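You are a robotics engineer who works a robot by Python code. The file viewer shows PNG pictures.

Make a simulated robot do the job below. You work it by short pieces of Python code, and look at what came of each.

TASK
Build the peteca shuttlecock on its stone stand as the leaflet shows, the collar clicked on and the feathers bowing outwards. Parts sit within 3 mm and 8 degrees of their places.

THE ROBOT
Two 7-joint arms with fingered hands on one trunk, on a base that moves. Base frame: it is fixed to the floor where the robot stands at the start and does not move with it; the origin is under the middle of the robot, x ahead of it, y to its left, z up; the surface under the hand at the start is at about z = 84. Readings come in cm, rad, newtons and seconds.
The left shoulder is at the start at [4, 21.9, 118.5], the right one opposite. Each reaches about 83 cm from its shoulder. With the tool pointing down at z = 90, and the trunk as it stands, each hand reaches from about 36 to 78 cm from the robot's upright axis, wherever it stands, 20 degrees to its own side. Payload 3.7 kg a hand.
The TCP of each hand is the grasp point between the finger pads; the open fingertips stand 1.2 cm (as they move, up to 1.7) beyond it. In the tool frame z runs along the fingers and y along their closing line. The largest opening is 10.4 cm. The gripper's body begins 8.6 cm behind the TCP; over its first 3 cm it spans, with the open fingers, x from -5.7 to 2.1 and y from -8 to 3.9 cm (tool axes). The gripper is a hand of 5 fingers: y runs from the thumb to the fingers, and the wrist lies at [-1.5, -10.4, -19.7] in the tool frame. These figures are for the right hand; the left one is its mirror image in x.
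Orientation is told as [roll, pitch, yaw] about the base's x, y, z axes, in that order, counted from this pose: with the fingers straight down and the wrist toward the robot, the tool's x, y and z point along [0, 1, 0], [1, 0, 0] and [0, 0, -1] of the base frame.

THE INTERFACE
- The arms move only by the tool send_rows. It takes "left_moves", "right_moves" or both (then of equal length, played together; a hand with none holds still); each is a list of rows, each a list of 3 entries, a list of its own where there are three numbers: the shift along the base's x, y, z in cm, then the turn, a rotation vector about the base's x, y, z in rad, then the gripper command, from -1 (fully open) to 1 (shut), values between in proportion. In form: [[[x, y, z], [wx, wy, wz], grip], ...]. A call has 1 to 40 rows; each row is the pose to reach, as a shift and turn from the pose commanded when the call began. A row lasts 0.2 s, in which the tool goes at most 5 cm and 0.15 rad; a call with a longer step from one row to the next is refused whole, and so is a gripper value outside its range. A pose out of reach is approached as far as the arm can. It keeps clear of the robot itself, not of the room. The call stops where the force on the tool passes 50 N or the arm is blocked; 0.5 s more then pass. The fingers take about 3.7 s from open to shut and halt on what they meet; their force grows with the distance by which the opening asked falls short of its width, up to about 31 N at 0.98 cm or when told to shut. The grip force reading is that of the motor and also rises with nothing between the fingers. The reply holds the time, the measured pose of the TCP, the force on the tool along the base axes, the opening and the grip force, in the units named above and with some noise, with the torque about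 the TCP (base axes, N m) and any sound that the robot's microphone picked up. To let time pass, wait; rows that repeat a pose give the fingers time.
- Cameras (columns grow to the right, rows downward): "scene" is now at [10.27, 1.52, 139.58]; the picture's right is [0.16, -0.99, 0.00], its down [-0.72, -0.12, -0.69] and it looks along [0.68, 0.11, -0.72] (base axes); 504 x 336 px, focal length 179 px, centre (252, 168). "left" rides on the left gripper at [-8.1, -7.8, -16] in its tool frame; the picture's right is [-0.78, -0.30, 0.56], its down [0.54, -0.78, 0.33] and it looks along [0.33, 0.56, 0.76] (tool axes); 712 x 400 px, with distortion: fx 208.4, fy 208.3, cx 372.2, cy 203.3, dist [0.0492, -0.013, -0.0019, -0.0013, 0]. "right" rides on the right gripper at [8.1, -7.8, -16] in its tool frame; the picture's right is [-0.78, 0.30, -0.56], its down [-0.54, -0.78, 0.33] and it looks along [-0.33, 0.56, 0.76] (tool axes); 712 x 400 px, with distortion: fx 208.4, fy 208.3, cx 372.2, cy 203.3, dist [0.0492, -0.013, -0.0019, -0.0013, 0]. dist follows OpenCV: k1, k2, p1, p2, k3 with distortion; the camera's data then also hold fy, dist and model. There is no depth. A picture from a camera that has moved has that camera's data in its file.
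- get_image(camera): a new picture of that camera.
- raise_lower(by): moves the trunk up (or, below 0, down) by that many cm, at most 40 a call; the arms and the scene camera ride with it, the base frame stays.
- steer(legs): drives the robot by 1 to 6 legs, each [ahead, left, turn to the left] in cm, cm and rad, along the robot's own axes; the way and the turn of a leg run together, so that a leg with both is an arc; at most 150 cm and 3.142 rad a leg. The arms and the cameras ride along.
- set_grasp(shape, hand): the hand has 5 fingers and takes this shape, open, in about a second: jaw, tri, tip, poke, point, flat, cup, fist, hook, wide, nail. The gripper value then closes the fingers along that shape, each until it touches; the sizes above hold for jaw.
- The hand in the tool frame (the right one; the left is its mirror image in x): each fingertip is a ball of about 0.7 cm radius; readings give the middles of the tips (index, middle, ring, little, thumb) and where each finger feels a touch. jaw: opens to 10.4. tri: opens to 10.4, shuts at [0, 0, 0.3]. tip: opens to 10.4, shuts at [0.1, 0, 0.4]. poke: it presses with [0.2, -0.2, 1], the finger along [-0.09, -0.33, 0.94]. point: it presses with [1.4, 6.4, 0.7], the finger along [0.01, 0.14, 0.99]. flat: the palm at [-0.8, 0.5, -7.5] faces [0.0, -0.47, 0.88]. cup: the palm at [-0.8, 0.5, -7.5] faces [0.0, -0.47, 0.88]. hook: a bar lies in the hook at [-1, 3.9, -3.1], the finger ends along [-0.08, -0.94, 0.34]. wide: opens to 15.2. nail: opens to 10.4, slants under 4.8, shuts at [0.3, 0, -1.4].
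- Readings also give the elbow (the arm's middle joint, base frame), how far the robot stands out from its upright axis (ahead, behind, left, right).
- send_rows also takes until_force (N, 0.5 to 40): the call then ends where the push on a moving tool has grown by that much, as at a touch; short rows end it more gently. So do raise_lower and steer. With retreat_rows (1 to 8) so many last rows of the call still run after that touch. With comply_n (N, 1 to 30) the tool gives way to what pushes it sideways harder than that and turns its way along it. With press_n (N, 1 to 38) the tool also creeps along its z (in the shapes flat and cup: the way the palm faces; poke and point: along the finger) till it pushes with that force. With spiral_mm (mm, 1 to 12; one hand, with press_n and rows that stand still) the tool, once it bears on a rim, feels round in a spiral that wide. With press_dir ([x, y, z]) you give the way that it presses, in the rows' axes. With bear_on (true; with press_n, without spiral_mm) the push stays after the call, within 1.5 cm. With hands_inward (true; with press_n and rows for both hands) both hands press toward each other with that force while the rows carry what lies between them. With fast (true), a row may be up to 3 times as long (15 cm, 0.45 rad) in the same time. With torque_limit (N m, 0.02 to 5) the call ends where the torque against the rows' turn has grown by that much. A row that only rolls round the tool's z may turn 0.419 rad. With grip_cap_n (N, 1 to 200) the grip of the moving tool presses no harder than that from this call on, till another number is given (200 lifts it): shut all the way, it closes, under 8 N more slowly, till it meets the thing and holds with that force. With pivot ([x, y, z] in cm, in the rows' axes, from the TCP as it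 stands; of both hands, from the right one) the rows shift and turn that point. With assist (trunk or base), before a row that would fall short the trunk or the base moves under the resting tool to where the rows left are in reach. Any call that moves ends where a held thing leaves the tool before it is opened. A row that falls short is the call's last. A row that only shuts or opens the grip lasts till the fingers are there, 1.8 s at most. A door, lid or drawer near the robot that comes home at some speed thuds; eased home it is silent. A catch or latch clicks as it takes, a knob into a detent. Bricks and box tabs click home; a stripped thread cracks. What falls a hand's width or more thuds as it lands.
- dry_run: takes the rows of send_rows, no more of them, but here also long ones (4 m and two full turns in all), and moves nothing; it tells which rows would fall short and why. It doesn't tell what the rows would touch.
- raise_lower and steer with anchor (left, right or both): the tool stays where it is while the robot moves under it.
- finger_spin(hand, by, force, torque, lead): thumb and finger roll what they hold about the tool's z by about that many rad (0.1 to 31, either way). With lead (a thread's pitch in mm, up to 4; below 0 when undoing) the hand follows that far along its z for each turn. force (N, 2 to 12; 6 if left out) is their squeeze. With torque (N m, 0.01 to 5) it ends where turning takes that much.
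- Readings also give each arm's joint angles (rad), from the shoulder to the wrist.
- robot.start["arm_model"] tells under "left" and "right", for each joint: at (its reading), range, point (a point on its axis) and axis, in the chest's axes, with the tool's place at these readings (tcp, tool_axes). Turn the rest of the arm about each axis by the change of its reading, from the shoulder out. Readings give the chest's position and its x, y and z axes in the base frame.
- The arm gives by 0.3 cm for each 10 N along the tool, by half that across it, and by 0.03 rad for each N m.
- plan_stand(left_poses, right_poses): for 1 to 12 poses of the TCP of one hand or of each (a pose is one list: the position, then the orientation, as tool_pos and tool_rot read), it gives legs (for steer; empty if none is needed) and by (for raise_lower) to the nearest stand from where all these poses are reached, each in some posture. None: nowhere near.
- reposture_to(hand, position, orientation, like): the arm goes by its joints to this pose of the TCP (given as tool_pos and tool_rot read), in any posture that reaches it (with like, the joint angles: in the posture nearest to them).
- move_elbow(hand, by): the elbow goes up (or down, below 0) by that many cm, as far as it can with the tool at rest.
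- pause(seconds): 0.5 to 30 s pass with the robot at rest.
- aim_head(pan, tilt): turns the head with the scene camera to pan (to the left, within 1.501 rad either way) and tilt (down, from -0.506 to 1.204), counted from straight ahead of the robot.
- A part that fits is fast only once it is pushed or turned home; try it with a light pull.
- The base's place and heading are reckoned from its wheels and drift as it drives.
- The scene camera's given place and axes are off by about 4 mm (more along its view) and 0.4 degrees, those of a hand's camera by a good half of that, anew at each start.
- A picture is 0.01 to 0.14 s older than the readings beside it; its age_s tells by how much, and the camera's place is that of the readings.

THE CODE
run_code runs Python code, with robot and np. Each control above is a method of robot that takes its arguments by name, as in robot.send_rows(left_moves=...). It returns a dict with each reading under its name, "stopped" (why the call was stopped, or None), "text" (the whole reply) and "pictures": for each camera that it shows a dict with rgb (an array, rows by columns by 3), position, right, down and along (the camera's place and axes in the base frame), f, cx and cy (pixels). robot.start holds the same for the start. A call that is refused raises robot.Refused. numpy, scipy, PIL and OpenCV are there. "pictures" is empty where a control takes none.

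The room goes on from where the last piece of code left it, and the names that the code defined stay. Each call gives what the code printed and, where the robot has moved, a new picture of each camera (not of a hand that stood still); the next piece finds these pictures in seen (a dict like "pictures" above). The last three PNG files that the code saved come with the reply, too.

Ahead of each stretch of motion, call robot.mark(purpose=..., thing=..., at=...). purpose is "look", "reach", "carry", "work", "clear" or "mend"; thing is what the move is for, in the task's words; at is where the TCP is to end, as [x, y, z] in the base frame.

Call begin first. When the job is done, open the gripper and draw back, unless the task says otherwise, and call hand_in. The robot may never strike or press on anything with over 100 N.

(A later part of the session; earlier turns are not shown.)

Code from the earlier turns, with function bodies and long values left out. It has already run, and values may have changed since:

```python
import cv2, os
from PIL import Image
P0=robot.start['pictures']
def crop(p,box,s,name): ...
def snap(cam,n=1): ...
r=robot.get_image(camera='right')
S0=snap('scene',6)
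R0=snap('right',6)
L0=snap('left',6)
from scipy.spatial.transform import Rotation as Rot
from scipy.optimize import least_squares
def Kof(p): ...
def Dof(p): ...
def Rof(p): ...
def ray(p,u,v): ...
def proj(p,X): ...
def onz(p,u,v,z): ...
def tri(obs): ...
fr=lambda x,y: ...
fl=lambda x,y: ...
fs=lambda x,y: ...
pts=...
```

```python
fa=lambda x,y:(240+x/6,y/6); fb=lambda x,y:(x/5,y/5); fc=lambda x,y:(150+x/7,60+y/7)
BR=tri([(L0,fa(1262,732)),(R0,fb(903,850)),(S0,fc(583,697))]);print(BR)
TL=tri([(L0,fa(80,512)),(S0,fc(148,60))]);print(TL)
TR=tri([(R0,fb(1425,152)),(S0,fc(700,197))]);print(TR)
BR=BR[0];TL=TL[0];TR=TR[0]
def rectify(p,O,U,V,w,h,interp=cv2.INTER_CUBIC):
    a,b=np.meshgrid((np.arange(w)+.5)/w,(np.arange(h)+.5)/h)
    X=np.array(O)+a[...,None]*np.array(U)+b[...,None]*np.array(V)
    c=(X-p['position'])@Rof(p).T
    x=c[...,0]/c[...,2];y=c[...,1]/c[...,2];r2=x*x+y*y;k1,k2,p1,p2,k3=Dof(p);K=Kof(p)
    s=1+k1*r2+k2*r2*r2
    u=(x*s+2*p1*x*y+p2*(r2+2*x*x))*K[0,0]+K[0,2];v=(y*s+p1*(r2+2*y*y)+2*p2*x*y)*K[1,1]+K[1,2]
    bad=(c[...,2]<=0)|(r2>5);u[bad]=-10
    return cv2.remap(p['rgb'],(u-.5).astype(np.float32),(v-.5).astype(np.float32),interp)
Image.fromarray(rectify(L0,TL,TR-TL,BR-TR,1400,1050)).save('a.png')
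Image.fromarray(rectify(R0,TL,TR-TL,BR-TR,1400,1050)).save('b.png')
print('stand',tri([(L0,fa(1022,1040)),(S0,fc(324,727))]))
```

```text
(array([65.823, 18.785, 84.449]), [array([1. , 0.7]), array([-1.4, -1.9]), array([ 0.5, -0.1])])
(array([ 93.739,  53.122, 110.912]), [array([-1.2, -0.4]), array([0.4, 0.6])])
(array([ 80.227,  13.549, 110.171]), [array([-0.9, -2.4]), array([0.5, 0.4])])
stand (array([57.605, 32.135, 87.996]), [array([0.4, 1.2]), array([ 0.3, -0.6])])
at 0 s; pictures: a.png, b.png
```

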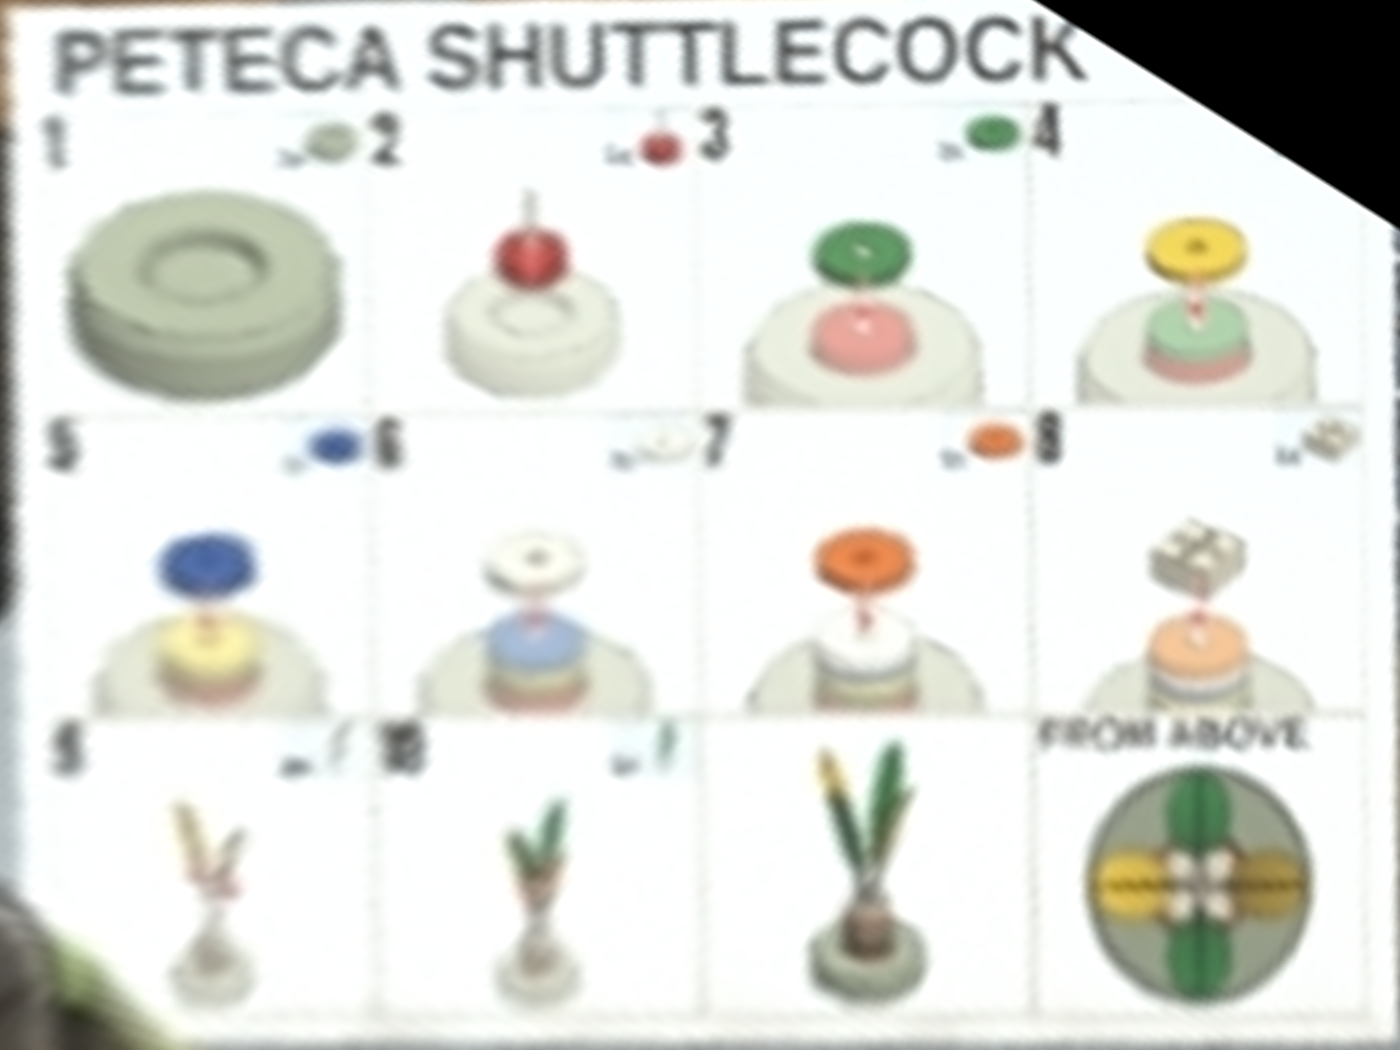

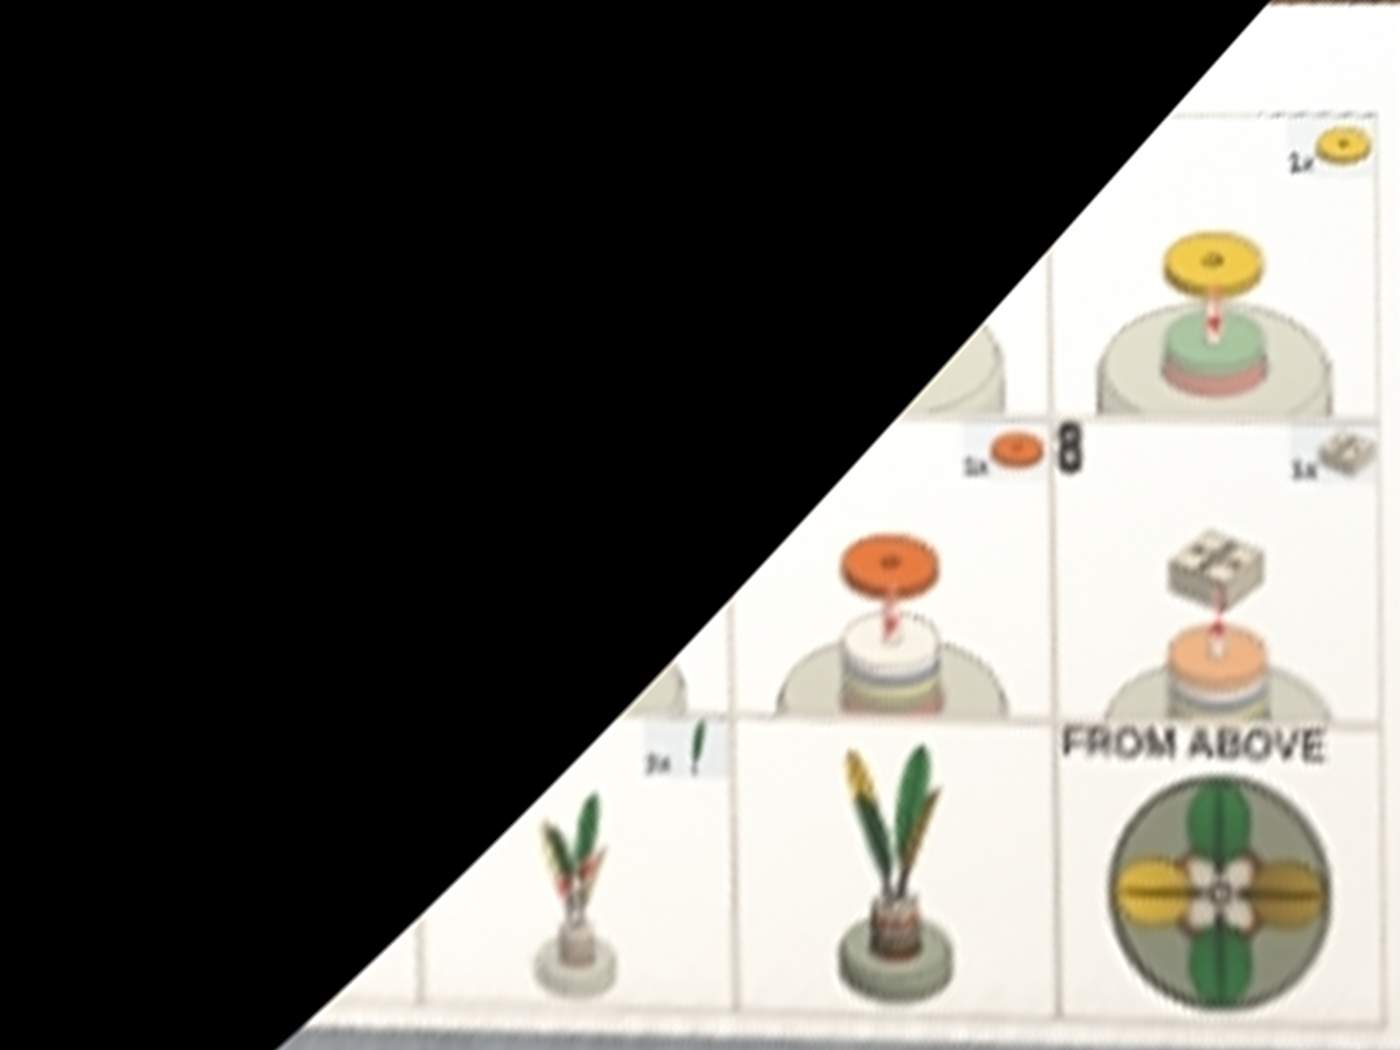

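```python
AM=robot.start['arm_model']
Rd=np.array([[0,1,0],[1,0,0],[0,0,-1.]]).T  # columns: tool axes in base at zero rot
def rpy2R(r): return Rot.from_euler('xyz',r).as_matrix()@Rd
def R2rpy(R): return Rot.from_matrix(R@Rd.T).as_euler('xyz')
def rv(v): return cv2.Rodrigues(np.array(v,float))[0]
def Rz(d): return rv([0,0,np.radians(d)])
def Ry(d): return rv([0,np.radians(d),0])
def Rx(d): return rv([np.radians(d),0,0])
def fk(h,q):
    m=AM[h];R=np.eye(3);t=np.zeros(3);P=[]
    for i in range(7):
        a=np.array(m['axis'][i]);a=a/np.linalg.norm(a);p=np.array(m['point'][i])
        P.append(R@p+t)
        Ri=rv(a*(q[i]-m['at'][i])); t=R@(p-Ri@p)+t; R=R@Ri
    return R@np.array(m['tcp'])+t, R@np.array(m['tool_axes']).T, np.array(P)
def ik(h,pos,R,q0,w=0.02):
    rg=np.array(AM[h]['range'])
    def f(q):
        p,Rr,_=fk(h,q); return np.r_[(p-pos),20*cv2.Rodrigues(Rr@R.T)[0].ravel(),w*(q-q0)]
    s=least_squares(f,np.clip(q0,rg[:,0]+.04,rg[:,1]-.04),bounds=(rg[:,0]+.03,rg[:,1]-.03),max_nfev=60)
    return s.x,np.linalg.norm(s.fun[:6])
yaw_t=-20.6
n_=Rz(yaw_t)@[1,0,0];t_=Rz(yaw_t)@[0,1,0]
stand=np.array([57.6,32.1,88.])
qR=np.array(robot.start['right_joint angles']);qL=np.array(robot.start['left_joint angles'])
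def chest(pos,R,b,hd,zc=118.36):
    return Rz(-hd)@(pos-np.array([b[0],b[1],zc])),Rz(-hd)@R
for h,q00 in (('right',qR),('left',qL)):
  for bt,hd in ((40,0),(45,-20.6)) if h=='right' else ((0,0),(40,-20.6)):
    b=bt*t_
    print(h,bt,hd)
    pr=np.array([66.9,0.1,87.1])+9*(np.sin(.37)*n_+[0,0,np.cos(.37)])
    q1,e=ik(h,*chest(pr,Rz(yaw_t)@Ry(21)@Rd,b,hd),q00);print(' rack',q1,round(e,2))
    for sg in (1,-1):
        q=q1
        for d in range(0,181,15):
            a=Rz(yaw_t+sg*d)@[1,0,0]
            p=stand+[0,0,6.3]+1.1*a+9*(np.sin(.37)*a+[0,0,np.cos(.37)])
            q,e=ik(h,*chest(p,Rz(yaw_t+sg*d)@Ry(21)@Rd,b,hd),q)
            if d%45==0: print('  ',sg*d,q,round(e,2),fk(h,q)[2][3])
for z in (15,20,25,30): print(z,onz(L0,575,330,z),onz(S0,252,299,z),onz(S0,290,325,z))
print('leg',onz(S0,283,298,0),onz(S0,283,298,0)@n_,onz(S0,165,222,0)@n_,onz(S0,165,222,0)@t_)
```

```text
right 40 0
 rack [ 1.19   0.849 -0.928  1.247 -2.092  1.586 -2.53 ] 0.0
   0 [ 1.428  0.397 -1.175  1.674 -1.969  1.915 -1.652] 0.0 [ 33.547 -32.662  -3.432]
   45 [ 1.762  0.399 -1.626  1.603 -1.591  1.388 -2.351] 0.0 [ 33.24  -32.592   5.653]
   90 [ 1.654  0.361 -1.476  1.662 -1.571  1.41  -2.972] 1.97 [ 34.027 -31.437   2.785]
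   135 [ 2.542  0.014 -2.536  2.161 -1.701  0.087 -2.972] 10.19 [ 22.978 -21.457  25.349]
   180 [ 2.828 -0.318 -2.536  2.002 -2.832 -0.681 -2.344] 8.82 [ 14.465 -11.146  27.891]
   0 [ 1.428  0.397 -1.175  1.674 -1.969  1.915 -1.652] 0.0 [ 33.547 -32.662  -3.432]
   -45 [ 1.606  0.468 -1.41   1.749 -1.7    1.949 -0.76 ] 0.0 [ 32.942 -34.639   1.409]
   -90 [ 1.688  0.456 -1.51   1.786 -1.405  1.937  0.136] 0.0 [ 32.902 -34.29    3.619]
   -135 [ 1.936  0.385 -1.814  1.762 -1.039  1.596  0.87 ] 0.0 [ 32.064 -32.238  10.368]
   -180 [ 2.151  0.248 -2.104  1.691 -0.715  1.217  1.431] 0.0 [ 30.374 -28.228  16.307]
right 45 -20.6
 rack [ 1.414  0.27  -1.056  0.61  -2.123  1.438 -2.874] 0.0
   0 [ 1.669  0.121 -1.495  1.439 -1.755  1.602 -1.833] 0.0 [ 35.329 -23.952   3.338]
   45 [ 1.757  0.066 -1.617  1.365 -1.519  1.335 -2.616] 0.0 [ 35.012 -22.205   5.892]
   90 [ 1.756  0.086 -1.592  1.622 -1.571  1.257 -2.972] 5.41 [ 35.003 -22.828   5.894]
   135 [ 2.544 -0.357 -2.536  1.563 -2.832 -0.861 -1.871] 3.01 [21.584 -9.99  23.411]
   180 [ 2.68  -0.371 -2.536  1.725 -2.832 -0.929 -2.625] 4.7 [18.179 -9.564 25.444]
   0 [ 1.669  0.121 -1.495  1.439 -1.755  1.602 -1.833] 0.0 [ 35.329 -23.952   3.338]
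   -45 [ 1.802  0.158 -1.66   1.528 -1.575  1.682 -1.009] 0.0 [ 34.6   -25.116   7.156]
   -90 [ 1.895  0.141 -1.761  1.579 -1.297  1.709 -0.186] 0.0 [ 33.903 -24.612   9.831]
   -135 [ 2.02   0.065 -1.903  1.565 -0.951  1.542  0.551] 0.0 [ 32.655 -22.301  13.298]
   -180 [ 2.179 -0.067 -2.115  1.493 -0.569  1.258  1.121] 0.0 [ 30.207 -18.296  17.266]
left 0 0
 rack [ 1.525 -0.249 -1.259  0.131  1.228 -1.137  0.028] 4.21
   0 [ 1.664  0.224 -1.09   0.065  1.219 -1.546 -0.524] 2.48 [34.871 27.038  4.012]
   45 [ 1.664  0.247 -0.948  0.065  0.872 -1.545  0.219] 3.08 [34.678 27.92   4.235]
   90 [ 1.662  0.253 -0.822  0.065  0.573 -1.708  0.964] 4.19 [34.595 28.243  4.359]
   135 [ 1.655  0.236 -0.741  0.065  0.446 -1.951  1.73 ] 5.2 [34.694 27.835  4.247]
   180 [ 2.128  0.533 -2.536  1.107  2.301 -1.579  2.972] 1.04 [28.303 36.865 13.511]
   0 [ 1.664  0.224 -1.09   0.065  1.219 -1.546 -0.524] 2.48 [34.871 27.038  4.012]
   -45 [ 1.655  0.19  -0.89   0.065  1.153 -1.715 -1.249] 2.74 [34.996 26.203  4.062]
   -90 [ 1.648  0.171 -0.807  0.065  1.066 -1.952 -1.981] 3.73 [35.075 25.708  3.964]
   -135 [ 2.025  0.587 -2.27   1.111  2.301 -1.586 -2.395] 0.0 [28.817 38.01  10.981]
   -180 [ 1.648  0.764 -1.493  1.243  1.603 -1.977 -2.972] 1.16 [27.978 42.23   2.213]
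left 40 -20.6
 rack [ 1.533 -0.371 -1.57   0.345  1.331 -1.118  0.785] 6.15
   0 [ 1.812  0.59  -1.685  1.75   1.518 -1.443  1.166] 0.0 [30.494 37.713  6.512]
   45 [ 1.923  0.617 -1.817  1.824  1.582 -1.57   1.957] 0.0 [29.264 38.5    9.022]
   90 [ 2.144  0.551 -2.084  1.886  1.878 -1.521  2.733] 0.0 [27.749 36.846 14.496]
   135 [ 2.431  0.263 -2.536  1.781  2.534 -1.276  2.972] 3.81 [25.151 28.867 22.521]
   180 [ 2.263  0.386 -2.536  1.589  2.832 -1.319  2.972] 15.41 [27.757 32.589 17.917]
   0 [ 1.812  0.59  -1.685  1.75   1.518 -1.443  1.166] 0.0 [30.494 37.713  6.512]
   -45 [ 1.725  0.54  -1.572  1.707  1.609 -1.37   0.393] 0.0 [31.668 36.329  4.494]
   -90 [ 1.584  0.495 -1.384  1.718  1.706 -1.495 -0.336] 0.0 [32.62  35.061  0.927]
   -135 [ 1.584  0.497 -1.382  1.779  1.869 -1.619 -1.038] 0.0 [32.591 35.125  0.919]
   -180 [ 1.67   0.545 -1.486  1.853  1.968 -1.742 -1.785] 0.0 [31.768 36.482  3.137]
15 [15.952 20.652 15.   ] [26.022  3.947 15.   ] [ 18.306 -17.501  15.   ]
20 [16.561 20.929 20.   ] [25.39  3.85 20.  ] [ 17.983 -16.738  20.   ]
25 [17.171 21.206 25.   ] [24.758  3.752 25.   ] [ 17.661 -15.975  25.   ]
30 [17.78  21.483 30.   ] [24.126  3.655 30.   ] [ 17.338 -15.211  30.   ]
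leg [ 31.623 -15.17   -0.   ] 34.93888818175652 33.76456049563468 102.98666550125292
at 0 s; pictures: none, as the robot has not moved
```

```python
robot.mark(purpose='reach',thing='red base with post',at=[47.3,-13.6,89.5])
r=robot.set_grasp(shape='tri',hand='right');print(r['text'])
last=r
R1=snap('right',3)
crop(R1,(300,130,560,360),5,'a.png')
```

```text
clock: 0.9
left_tool_pos: [37.1, 34.8, 109.65]
left_tool_rot: [-0.001, 0.002, 0.002]
left_ft_force: [-0.2, -0.4, 0.4]
left_torque: [0.02, 0.03, -0.02]
left_width: 10.36
left_grasp_force: 0.0
left_shape: jaw
left_fingertips: [[-0.58, 5.82, 0.35], [1.04, 5.9, 0.4], [2.71, 6.04, 0.0], [4.26, 5.74, -1.87], [-0.03, -5.86, 0.22]]
left_joint angles: [0.335, 1.456, 0.183, 2.292, 1.405, -1.546, 0.695]
left_elbow: [7.09, 53.49, 115.96]
right_tool_pos: [57.74, -6.36, 114.64]
right_tool_rot: [-0.002, 0.004, -0.001]
right_ft_force: [-1.0, -1.0, -0.6]
right_torque: [-0.01, 0.0, 0.01]
right_width: 10.19
right_grasp_force: 0.0
right_shape: tri
right_fingertips: [[0.9, 5.78, 0.29], [-0.91, 5.86, 0.39], [-2.51, -0.69, -5.04], [-3.63, -0.95, -5.58], [0.0, -5.9, 0.18]]
right_joint angles: [1.581, 0.316, -1.04, 1.466, -2.21, 1.759, -2.22]
right_elbow: [35.04, -30.34, 120.18]
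trunk travel left (down, up): [-42.2, 4.9]
robot x, y, heading: [-0.05, 0.14, -0.0]
stands out: [65.3, 32.8, 60.7, 37.6]
chest position: [0.33, 0.25, 118.36]
chest axes: [[1.0, 0.0, -0.0019], [0.0, 1.0, -0.0015], [0.0019, 0.0015, 1.0]]
head pan, tilt: [0.162, 0.808]
at 1 s; pictures: scene, a.png
```

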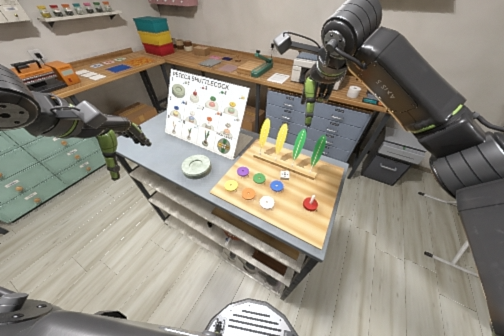

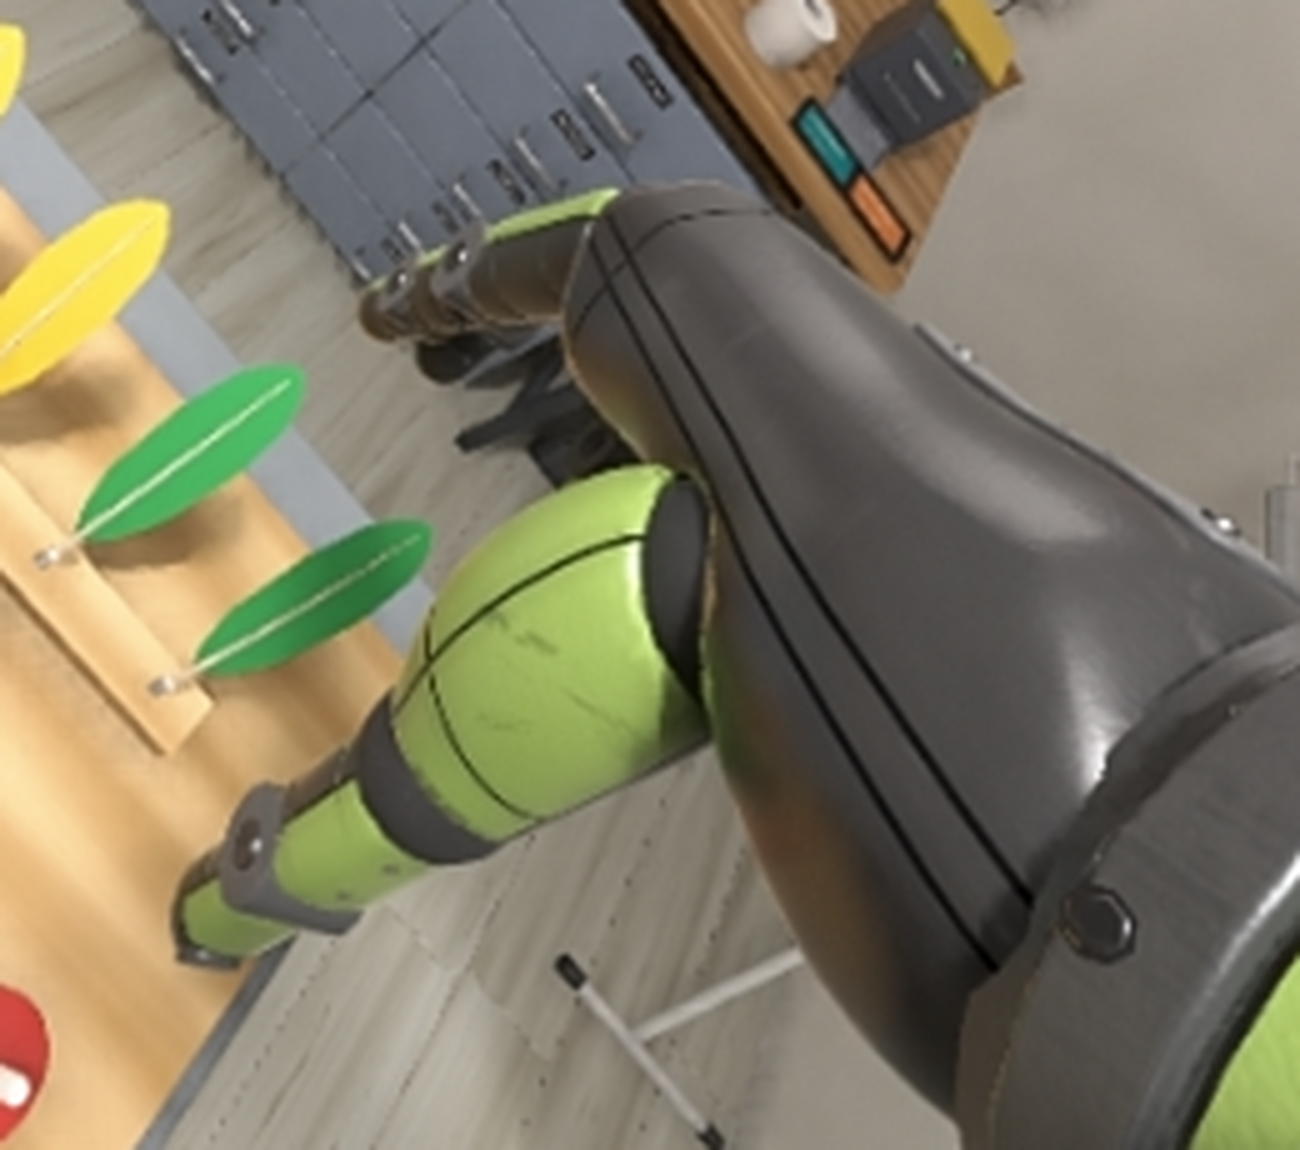

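```python
from scipy.interpolate import CubicSpline, PchipInterpolator
from scipy.spatial.transform import Slerp
G={'left':-1.,'right':-1.}
def w2g(w): return float(np.clip(1-2*w/10.4,-1,1))
def pose(h,r=None):
    r=r or last; return np.array(r[h+'_tool_pos'],float),rpy2R(r[h+'_tool_rot'])
def brief(r,hs=('right',)):
    keep=[l for l in r['text'].split('\n') if not any(l.startswith(k) for k in ['trunk','stands','chest','head','robot x','left_shape','right_shape','left_elbow','right_elbow']+[o+'_' for o in ('left','right') if o not in hs])]
    print('\n'.join(keep))
def mkrows(h,wps,Rs=None,grip=None,v=3.5,w=0.12,gspan=(0,1),nmin=2,hold=0,blend=2.0):
    # wps: list of positions; Rs: matching list of orientations (None = as before); corners rounded by blend cm
    p0,R0_=pose(h); P=[p0]+[np.array(x,float) for x in wps]
    if Rs is None: Rs=[None]*len(wps)
    RR=[R0_]
    for R in Rs: RR.append(RR[-1] if R is None else R)
    # dense path
    dense=[];rots=[]
    for i in range(len(wps)):
        dr=cv2.Rodrigues(RR[i+1]@RR[i].T)[0].ravel()
        L=max(np.linalg.norm(P[i+1]-P[i]),np.linalg.norm(dr)/w*v,1e-3); m=max(2,int(L/0.1))
        for s in np.arange(m)/m: dense.append(P[i]+(P[i+1]-P[i])*s);rots.append(rv(dr*s)@RR[i])
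    dense.append(P[-1]);rots.append(RR[-1]);dense=np.array(dense)
    k=min(int(blend/0.1),len(dense)-1)
    if len(wps)>1 and k>0:
        ext=np.vstack([2*dense[0]-dense[k:0:-1],dense,2*dense[-1]-dense[-2:-k-2:-1]])
        dense=np.array([ext[i:i+2*k+1].mean(0) for i in range(len(dense))])
    cost=np.r_[0,np.cumsum([max(np.linalg.norm(dense[i+1]-dense[i])/v,np.linalg.norm(cv2.Rodrigues(rots[i+1]@rots[i].T)[0])/w,1e-9) for i in range(len(dense)-1)])]
    N=max(nmin,int(np.ceil(cost[-1]+2)) if cost[-1]>1 else nmin)
    sp=np.minimum(1,np.minimum(np.arange(1,N+1),np.arange(N,0,-1))/3.);u=np.cumsum(sp)/sp.sum()
    sl=Slerp(cost,Rot.from_matrix(np.array(rots)))
    g0=G[h];g1=g0 if grip is None else grip;rows=[]
    for j,x in enumerate(u):
        c=min(x*cost[-1],cost[-1]);p=np.array([np.interp(c,cost,dense[:,d]) for d in range(3)]);R=sl(c).as_matrix()
        f=np.clip(((j+1)/N-gspan[0])/max(gspan[1]-gspan[0],1e-6),0,1)
        rows.append([[float(a) for a in p-p0],[float(a) for a in Rot.from_matrix(R@R0_.T).as_rotvec()],float(g0+(g1-g0)*f)])
    return rows+[rows[-1]]*hold
def send(h,rows,quiet=False,**kw):
    global last
    r=robot.send_rows(**{h+'_moves':rows},**kw);last=r;G[h]=rows[-1][2]
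    if not quiet: brief(r,(h,))
    elif r['stopped']: print('STOPPED',r['stopped'])
    return r
def go(h,wps,Rs=None,grip=None,v=3.5,w=0.12,gspan=(0,1),nmin=2,hold=0,blend=2.0,quiet=False,**kw):
    return send(h,mkrows(h,wps,Rs,grip,v,w,gspan,nmin,hold,blend),quiet,**kw)
Rw=Rz(yaw_t)@Rd
rows=mkrows('right',[[47.3,-13.7,93.5]],[Rw],w2g(4.0),gspan=(0,.3))
print(robot.dry_run(right_moves=rows)['text'])
r=send('right',rows)
R2=snap('right',4);S2=snap('scene',3)
crop(R2,(0,0,420,330),3.5,'a.png')
```

```text
every row is in reach
right fingertips at the last pose, as now bent (base frame): [[52.9, -15.0, 93.4], [52.4, -16.7, 93.3], [45.6, -15.9, 98.7], [45.1, -16.8, 99.3], [41.7, -11.7, 93.5]]
clock: 3.9
right_tool_pos: [47.29, -13.78, 93.67]
right_tool_rot: [-0.001, -0.003, -0.361]
right_ft_force: [0.4, 0.0, -0.4]
right_torque: [-0.01, 0.06, 0.0]
right_width: 3.89
right_grasp_force: 0.1
right_fingertips: [[0.91, 2.69, 0.43], [-0.9, 2.68, 0.46], [-2.45, -0.71, -5.51], [-3.65, -0.86, -6.21], [-0.03, -2.83, 0.28]]
right_joint angles: [1.279, 0.66, -1.41, 2.066, -2.433, 1.744, -1.491]
right joints allow a turn about the tool's z of: [4.887, -1.222]
at 4 s; pictures: scene, right, a.png
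```

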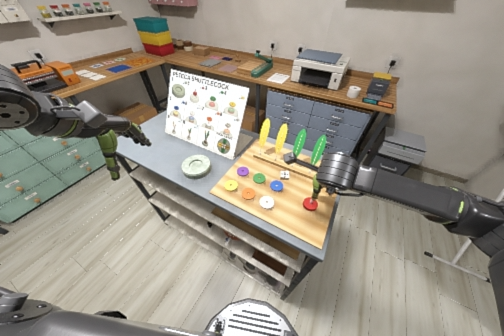

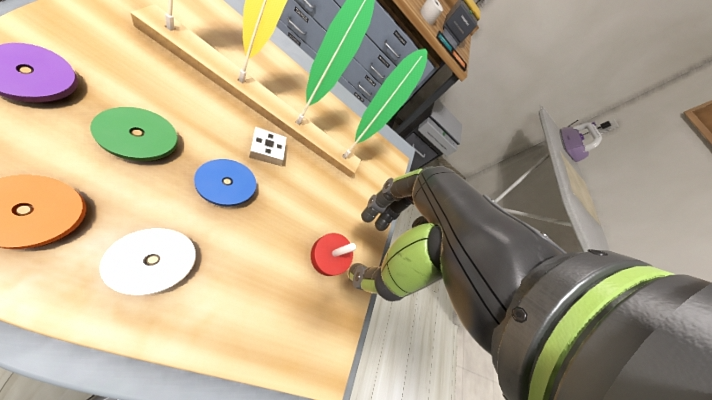

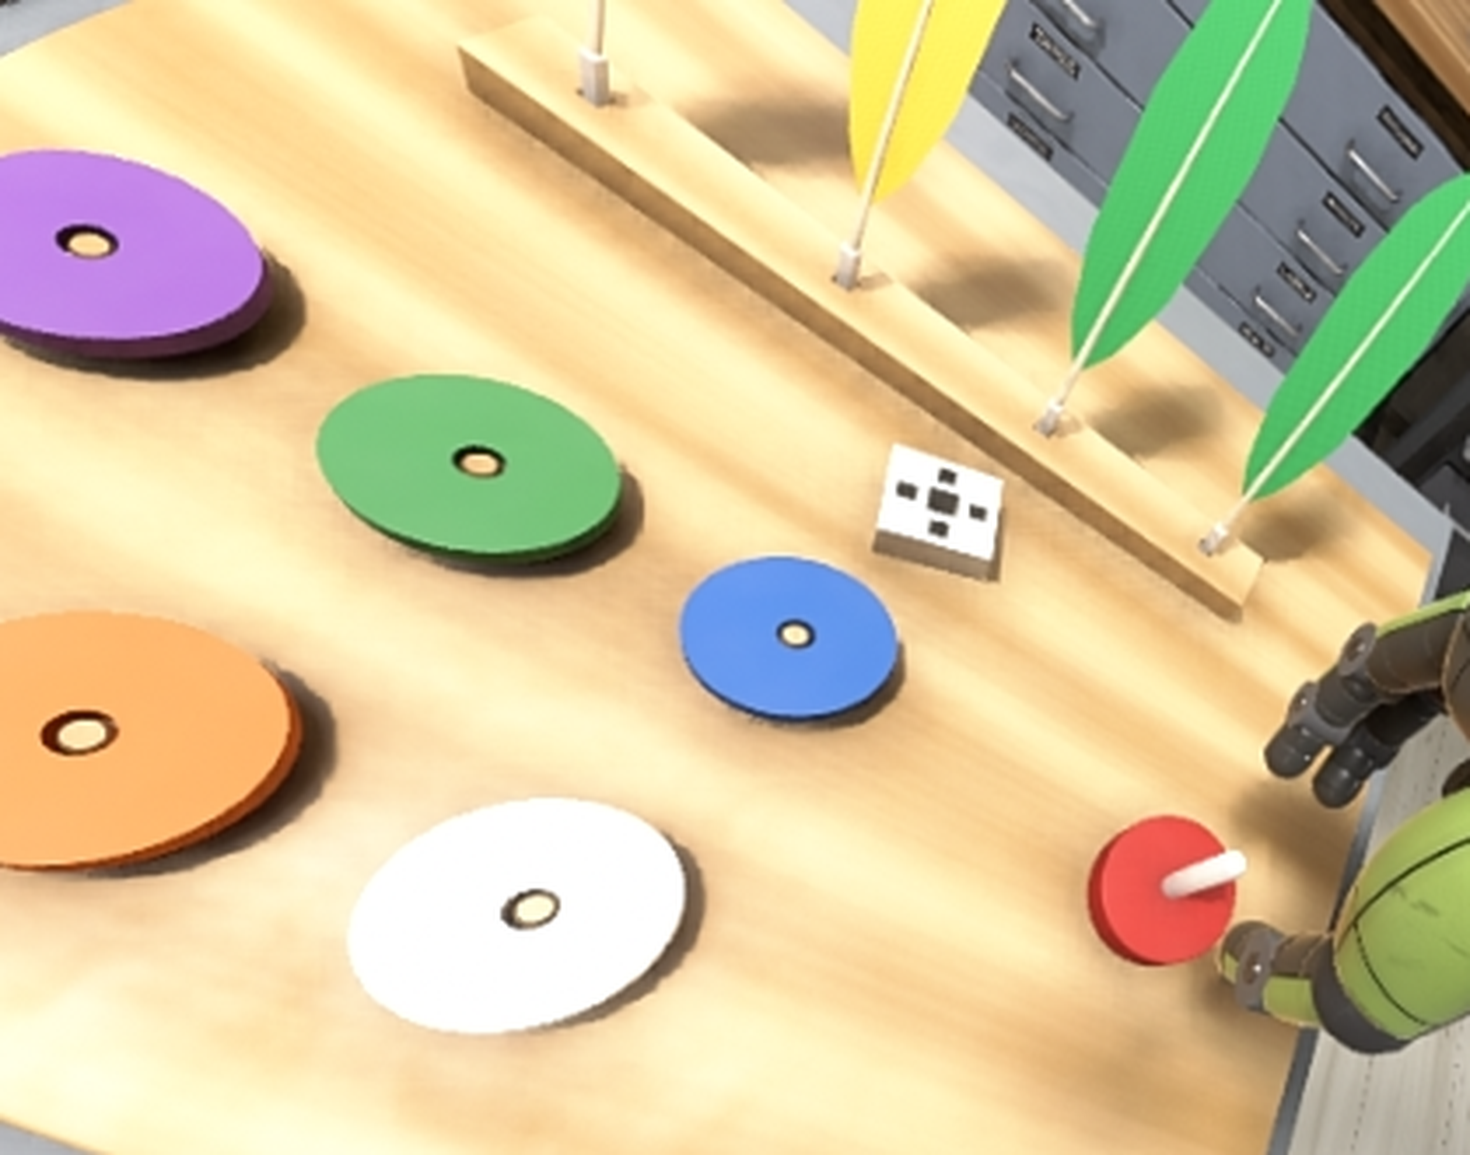

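```python
def tiles(items,name,half=12,s=14,cols=4):
    # items: (pic,(u,v),label[,overlay pts]); each tile spans integer box; cross marks (u,v)
    T=[]
    for it in items:
        p,(u,v),lab=it[:3]
        x0=int(round(u))-half;y0=int(round(v))-half
        im=np.array(Image.fromarray(p['rgb']).crop((x0,y0,x0+2*half,y0+2*half)).resize((2*half*s,2*half*s),Image.BICUBIC))
        for q in ([(u,v)] if len(it)<4 else it[3]):
            cv2.circle(im,(int(round((q[0]-x0)*s)),int(round((q[1]-y0)*s))),2,(255,0,255),-1)
        cv2.putText(im,f'{lab} {x0},{y0}',(3,14),0,.5,(0,0,255),1);T.append(im)
    while len(T)%cols: T.append(np.zeros_like(T[0]))
    Image.fromarray(np.vstack([np.hstack(T[i:i+cols]) for i in range(0,len(T),cols)])).save(name)
from scipy.ndimage import map_coordinates
def samp(p,uv,order=1):
    uv=np.array(uv);im=p['rgb'].astype(float)
    return np.stack([map_coordinates(im[...,c],[uv[...,1]-.5,uv[...,0]-.5],order=order,mode='nearest') for c in range(3)],-1)
def symc(p,X,rad):
    # refine centre of a point-symmetric pattern on the plane z=X[2]
    g=np.array([(a,b,0) for a in np.linspace(-rad,rad,21) for b in np.linspace(0,rad,11) if a*a+b*b<=rad*rad])
    def f(d):
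        c=np.array([d[0],d[1],X[2]]);return (samp(p,proj(p,c+g))-samp(p,proj(p,c-g))).ravel()
    s=least_squares(f,X[:2],diff_step=None,x_scale=.05,loss='soft_l1',f_scale=10,jac='3-point')
    return proj(p,[s.x[0],s.x[1],X[2]])[0]
f2=lambda x,y:(x/3.5,y/3.5)
p2={'purple':(87,242),'green':(479,461),'blue':(795,633),'orange':(80,732),'white':(531,908),'collar':(943,501)}
OBS=[];it=[]
for k in ['purple','green','blue','yellow','orange','white','collar']:
    a,b,c=pts[k]
    for nm,p,uv in [('R0',R0,fr(*a)),('L0',L0,fl(*b)),('S0',S0,fs(*c))]+([('R2',R2,f2(*p2[k]))] if k in p2 else []):
        uv2=symc(p,onz(p,*uv,86.),1.4 if k=='collar' else 1.0);OBS.append((nm,k,uv2));it.append((p,uv2,nm+k))
tiles(it,'a.png',half=10,s=10,cols=7)
crop(R2,(300,220,380,290),18,'b.png')
crop(R2,(225,55,365,180),10,'c.png')
```

```text
at 4 s; pictures: a.png, b.png, c.png
```

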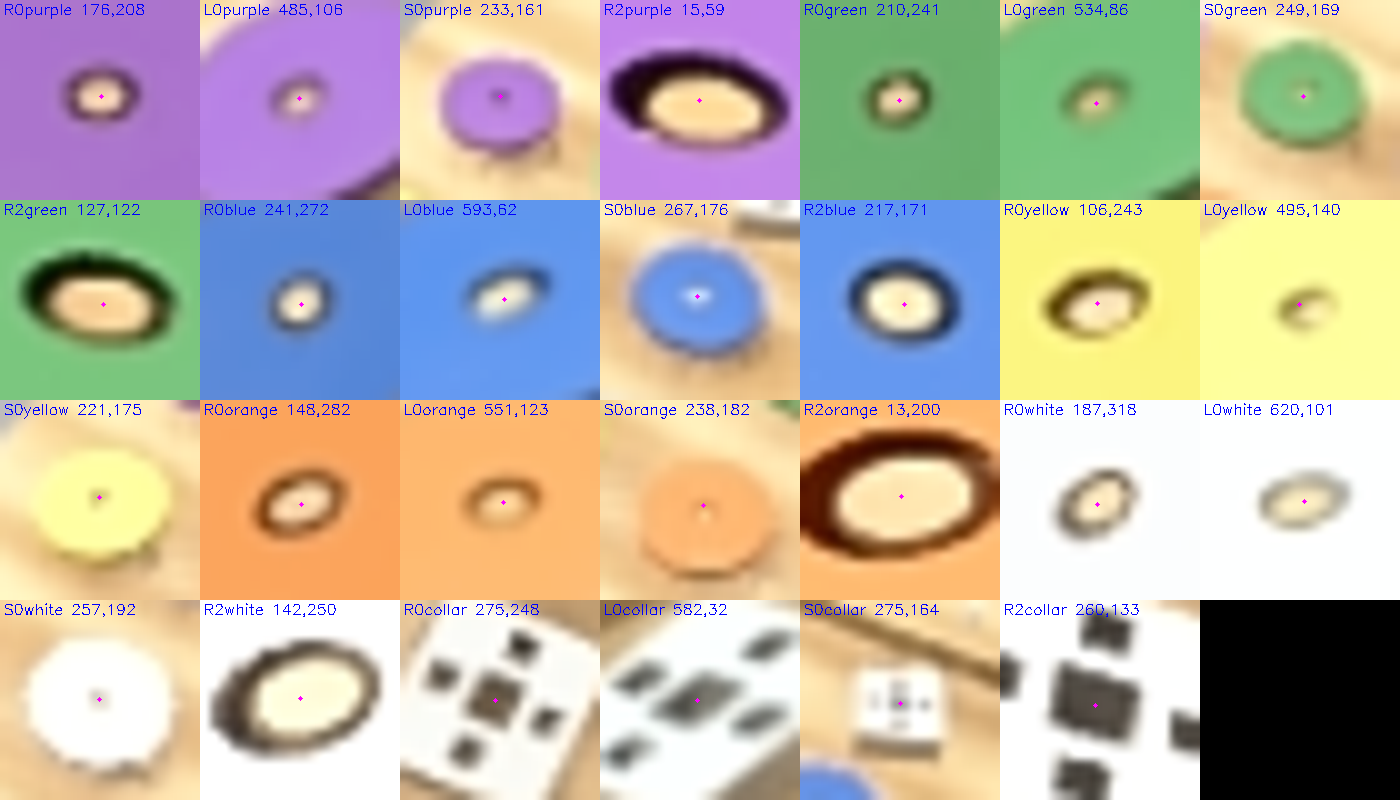

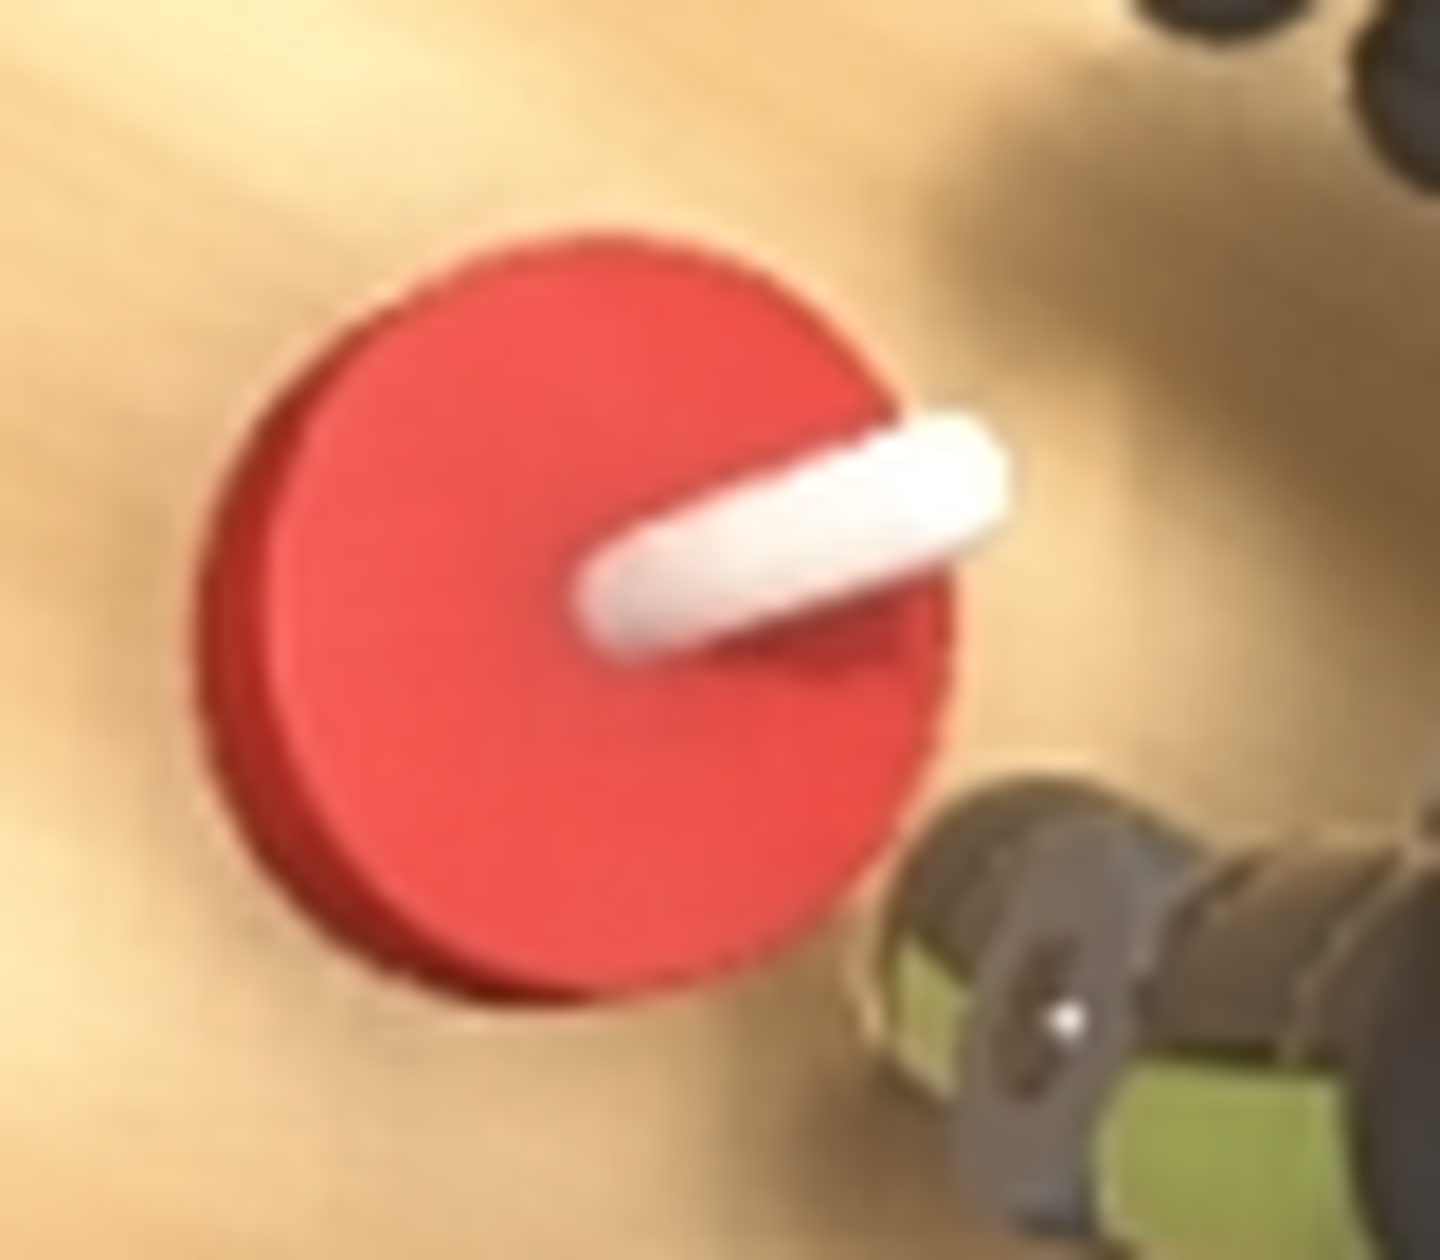

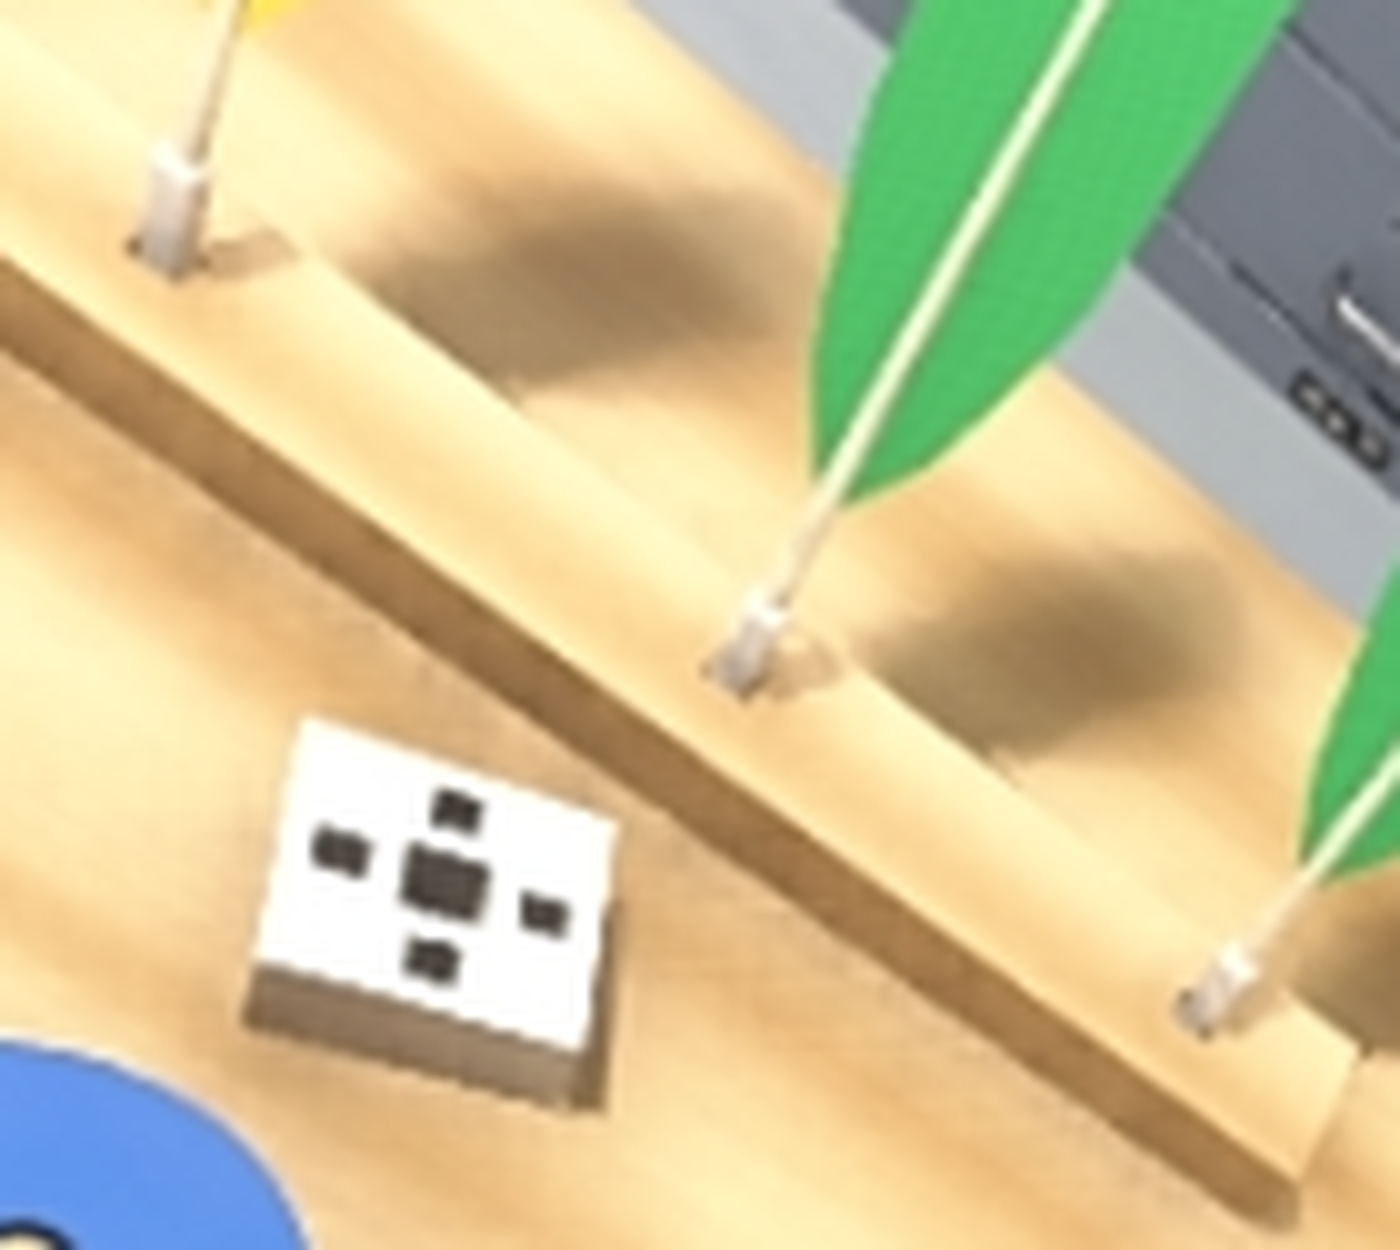

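```python
CAL={c:np.zeros(6) for c in ('right','left','scene')}
def cor(p,c,extra=None):
    d=CAL[c] if isinstance(c,str) else c
    if extra is not None: d=d+extra
    M=Rof(p);q=dict(p);q['position']=np.array(p['position'])+M.T@d[:3];M2=(M.T@rv(d[3:])).T
    q['right'],q['down'],q['along']=M2;return q
def ndirs(p,uv):
    n=cv2.undistortPointsIter(np.array(uv,float).reshape(-1,1,2),Kof(p),Dof(p),None,None,(3,100,1e-10))[:,0]
    return np.c_[n,np.ones(len(n))]
def edges(p,X,Nrm,rng=2.5,thr=12):
    a=proj(p,X);T=np.cross(Nrm,[0,0,1.]) if np.abs(np.array(Nrm)[...,2]).max()<.5 else None
    tt=proj(p,X+.01*T)-a;tt/=np.linalg.norm(tt,axis=1)[:,None];nn=np.c_[tt[:,1],-tt[:,0]]
    return edges2(p,a,nn,rng,thr)
def edges2(p,a,nn,rng=2.5,thr=12):
    s=np.arange(-rng-1,rng+1.01,.125);uv=a[:,None]+s[None,:,None]*nn[:,None]
    c=samp(p,uv);g=np.zeros(c.shape[:2]);d=c[:,8:]-c[:,:-8];g[:,4:-4]=np.sqrt((d@[.3,.59,.11])**2+.15*(d**2).mean(-1))
    H,W=p['rgb'].shape[:2];out=[];ok=[]
    for i in range(len(a)):
        m=np.abs(s)<=rng;j=np.argmax(g[i]*m*(1-.25*(s/rng)**2));w=np.clip(g[i]-.5*g[i,j],0,None)*(np.abs(s-s[j])<=1.25)
        x=(w@s)/max(w.sum(),1e-9);out.append(a[i]+x*nn[i]);ok.append(g[i,j]>thr and abs(s[j])<rng-.1 and 3<a[i,0]<W-3 and 3<a[i,1]<H-3)
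    return np.array(out),np.array(ok)
def circ(c,r,n=48):
    th=np.arange(n)*2*np.pi/n;N=np.c_[np.cos(th),np.sin(th),0*th];return np.array(c)+r*N,N
def backz(p,nd,z):
    d=nd@Rof(p);return p['position']+d*((z-p['position'][2])/d[:,2])[:,None]
def fitcirc(p,c,r,fix=None,rngs=(4,2.5,1.5),n=72,mask=None,thr=12):
    # fix=None: z fixed, r free; 'r': r fixed, z free; 'both'
    c=np.array(c,float)
    for rg in rngs:
        X,N=circ(c,r,n);e,ok=edges(p,X,N,rg,thr)
        if mask is not None: ok&=mask(e,N)
        nd=ndirs(p,e[ok])
        def f(x):
            z=x[2] if fix=='r' else c[2];rr=x[2] if fix is None else r
            return np.linalg.norm(backz(p,nd,z)[:,:2]-x[:2],axis=1)-rr
        s=least_squares(f,[c[0],c[1],c[2] if fix=='r' else r],loss='cauchy',f_scale=.03)
        c[:2]=s.x[:2]
        if fix=='r': c[2]=s.x[2]
        elif fix is None: r=s.x[2]
    good=np.abs(s.fun)<.08
    return c,r,e[ok][good],np.median(np.abs(s.fun))
PIC={'R0':('right',R0),'L0':('left',L0),'S0':('scene',S0),'R2':('right',R2)}
CE=[];it=[]
for nm,k,uv in OBS+[('R0','red',fr(1018,1010)),('S0','red',fs(1108,1025)),('R2','red',(300+625/18,220+602/18))]:
    if k=='collar': continue
    p=PIC[nm][1];c,r,e,m=fitcirc(p,onz(p,*uv,85.9),2.7,rngs=(3,2,1.5) if nm!='S0' else (1.5,1));print(nm,k,c,round(r,3),len(e),round(m,3));CE.append((nm,k,e))
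def overlay(p,pl,box,s,name):
    im=np.array(Image.fromarray(p['rgb']).crop(box).resize((int((box[2]-box[0])*s),int((box[3]-box[1])*s)),Image.BICUBIC))
    for j,e in enumerate(pl):
        for q in np.atleast_2d(e):
            if np.all(np.abs(q)<1e4): cv2.circle(im,(int((q[0]-box[0])*s),int((q[1]-box[1])*s)),2,[(255,0,255),(0,0,255),(0,255,255),(255,0,0),(0,0,0)][j%5],-1)
    Image.fromarray(im).save(name)
overlay(R2,[e for nm,k,e in CE if nm=='R2'],(0,30,380,310),4,'a.png')
overlay(R0,[e for nm,k,e in CE if nm=='R0'],(70,190,330,370),5.5,'b.png')
```

```text
R0 purple [58.592 12.302 85.9  ] 2.477 64 0.017
L0 purple [59.12  12.632 85.9  ] 2.487 61 0.017
S0 purple [58.132 13.009 85.9  ] 2.541 41 0.06
R2 purple [58.403 12.353 85.9  ] 2.478 47 0.008
R0 green [56.017  5.258 85.9  ] 2.501 57 0.016
L0 green [56.575  5.542 85.9  ] 2.491 66 0.011
S0 green [55.475  5.911 85.9  ] 2.638 28 0.106
R2 green [55.851  5.345 85.9  ] 2.486 68 0.009
R0 blue [53.453 -1.758 85.9  ] 2.481 65 0.016
L0 blue [53.989 -1.568 85.9  ] 2.5 69 0.014
S0 blue [52.804 -1.157 85.9  ] 2.641 42 0.058
R2 blue [53.283 -1.683 85.9  ] 2.479 67 0.009
R0 yellow [50.687 15.292 85.9  ] 2.5 65 0.009
L0 yellow [51.16  15.632 85.9  ] 2.545 72 0.02
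S0 yellow [50.488 16.082 85.9  ] 2.515 40 0.038
R0 orange [48.08  8.17 85.9 ] 2.485 47 0.011
L0 orange [48.568  8.434 85.9  ] 2.533 44 0.018
S0 orange [47.832  8.856 85.9  ] 2.505 36 0.059
R2 orange [47.863  8.103 85.9  ] 2.569 35 0.025
R0 white [45.491  1.173 85.9  ] 2.512 72 0.01
L0 white [45.964  1.384 85.9  ] 2.558 72 0.014
S0 white [45.238  1.802 85.9  ] 2.601 56 0.051
R2 white [45.341  1.25  85.9  ] 2.514 62 0.009
R0 red [ 47.44 -13.75  85.9 ] 2.643 49 0.04
S0 red [ 46.936 -13.199  85.9  ] 2.565 29 0.093
R2 red [ 47.072 -13.656  85.9  ] 2.698 43 0.043
at 4 s; pictures: a.png, b.png
```

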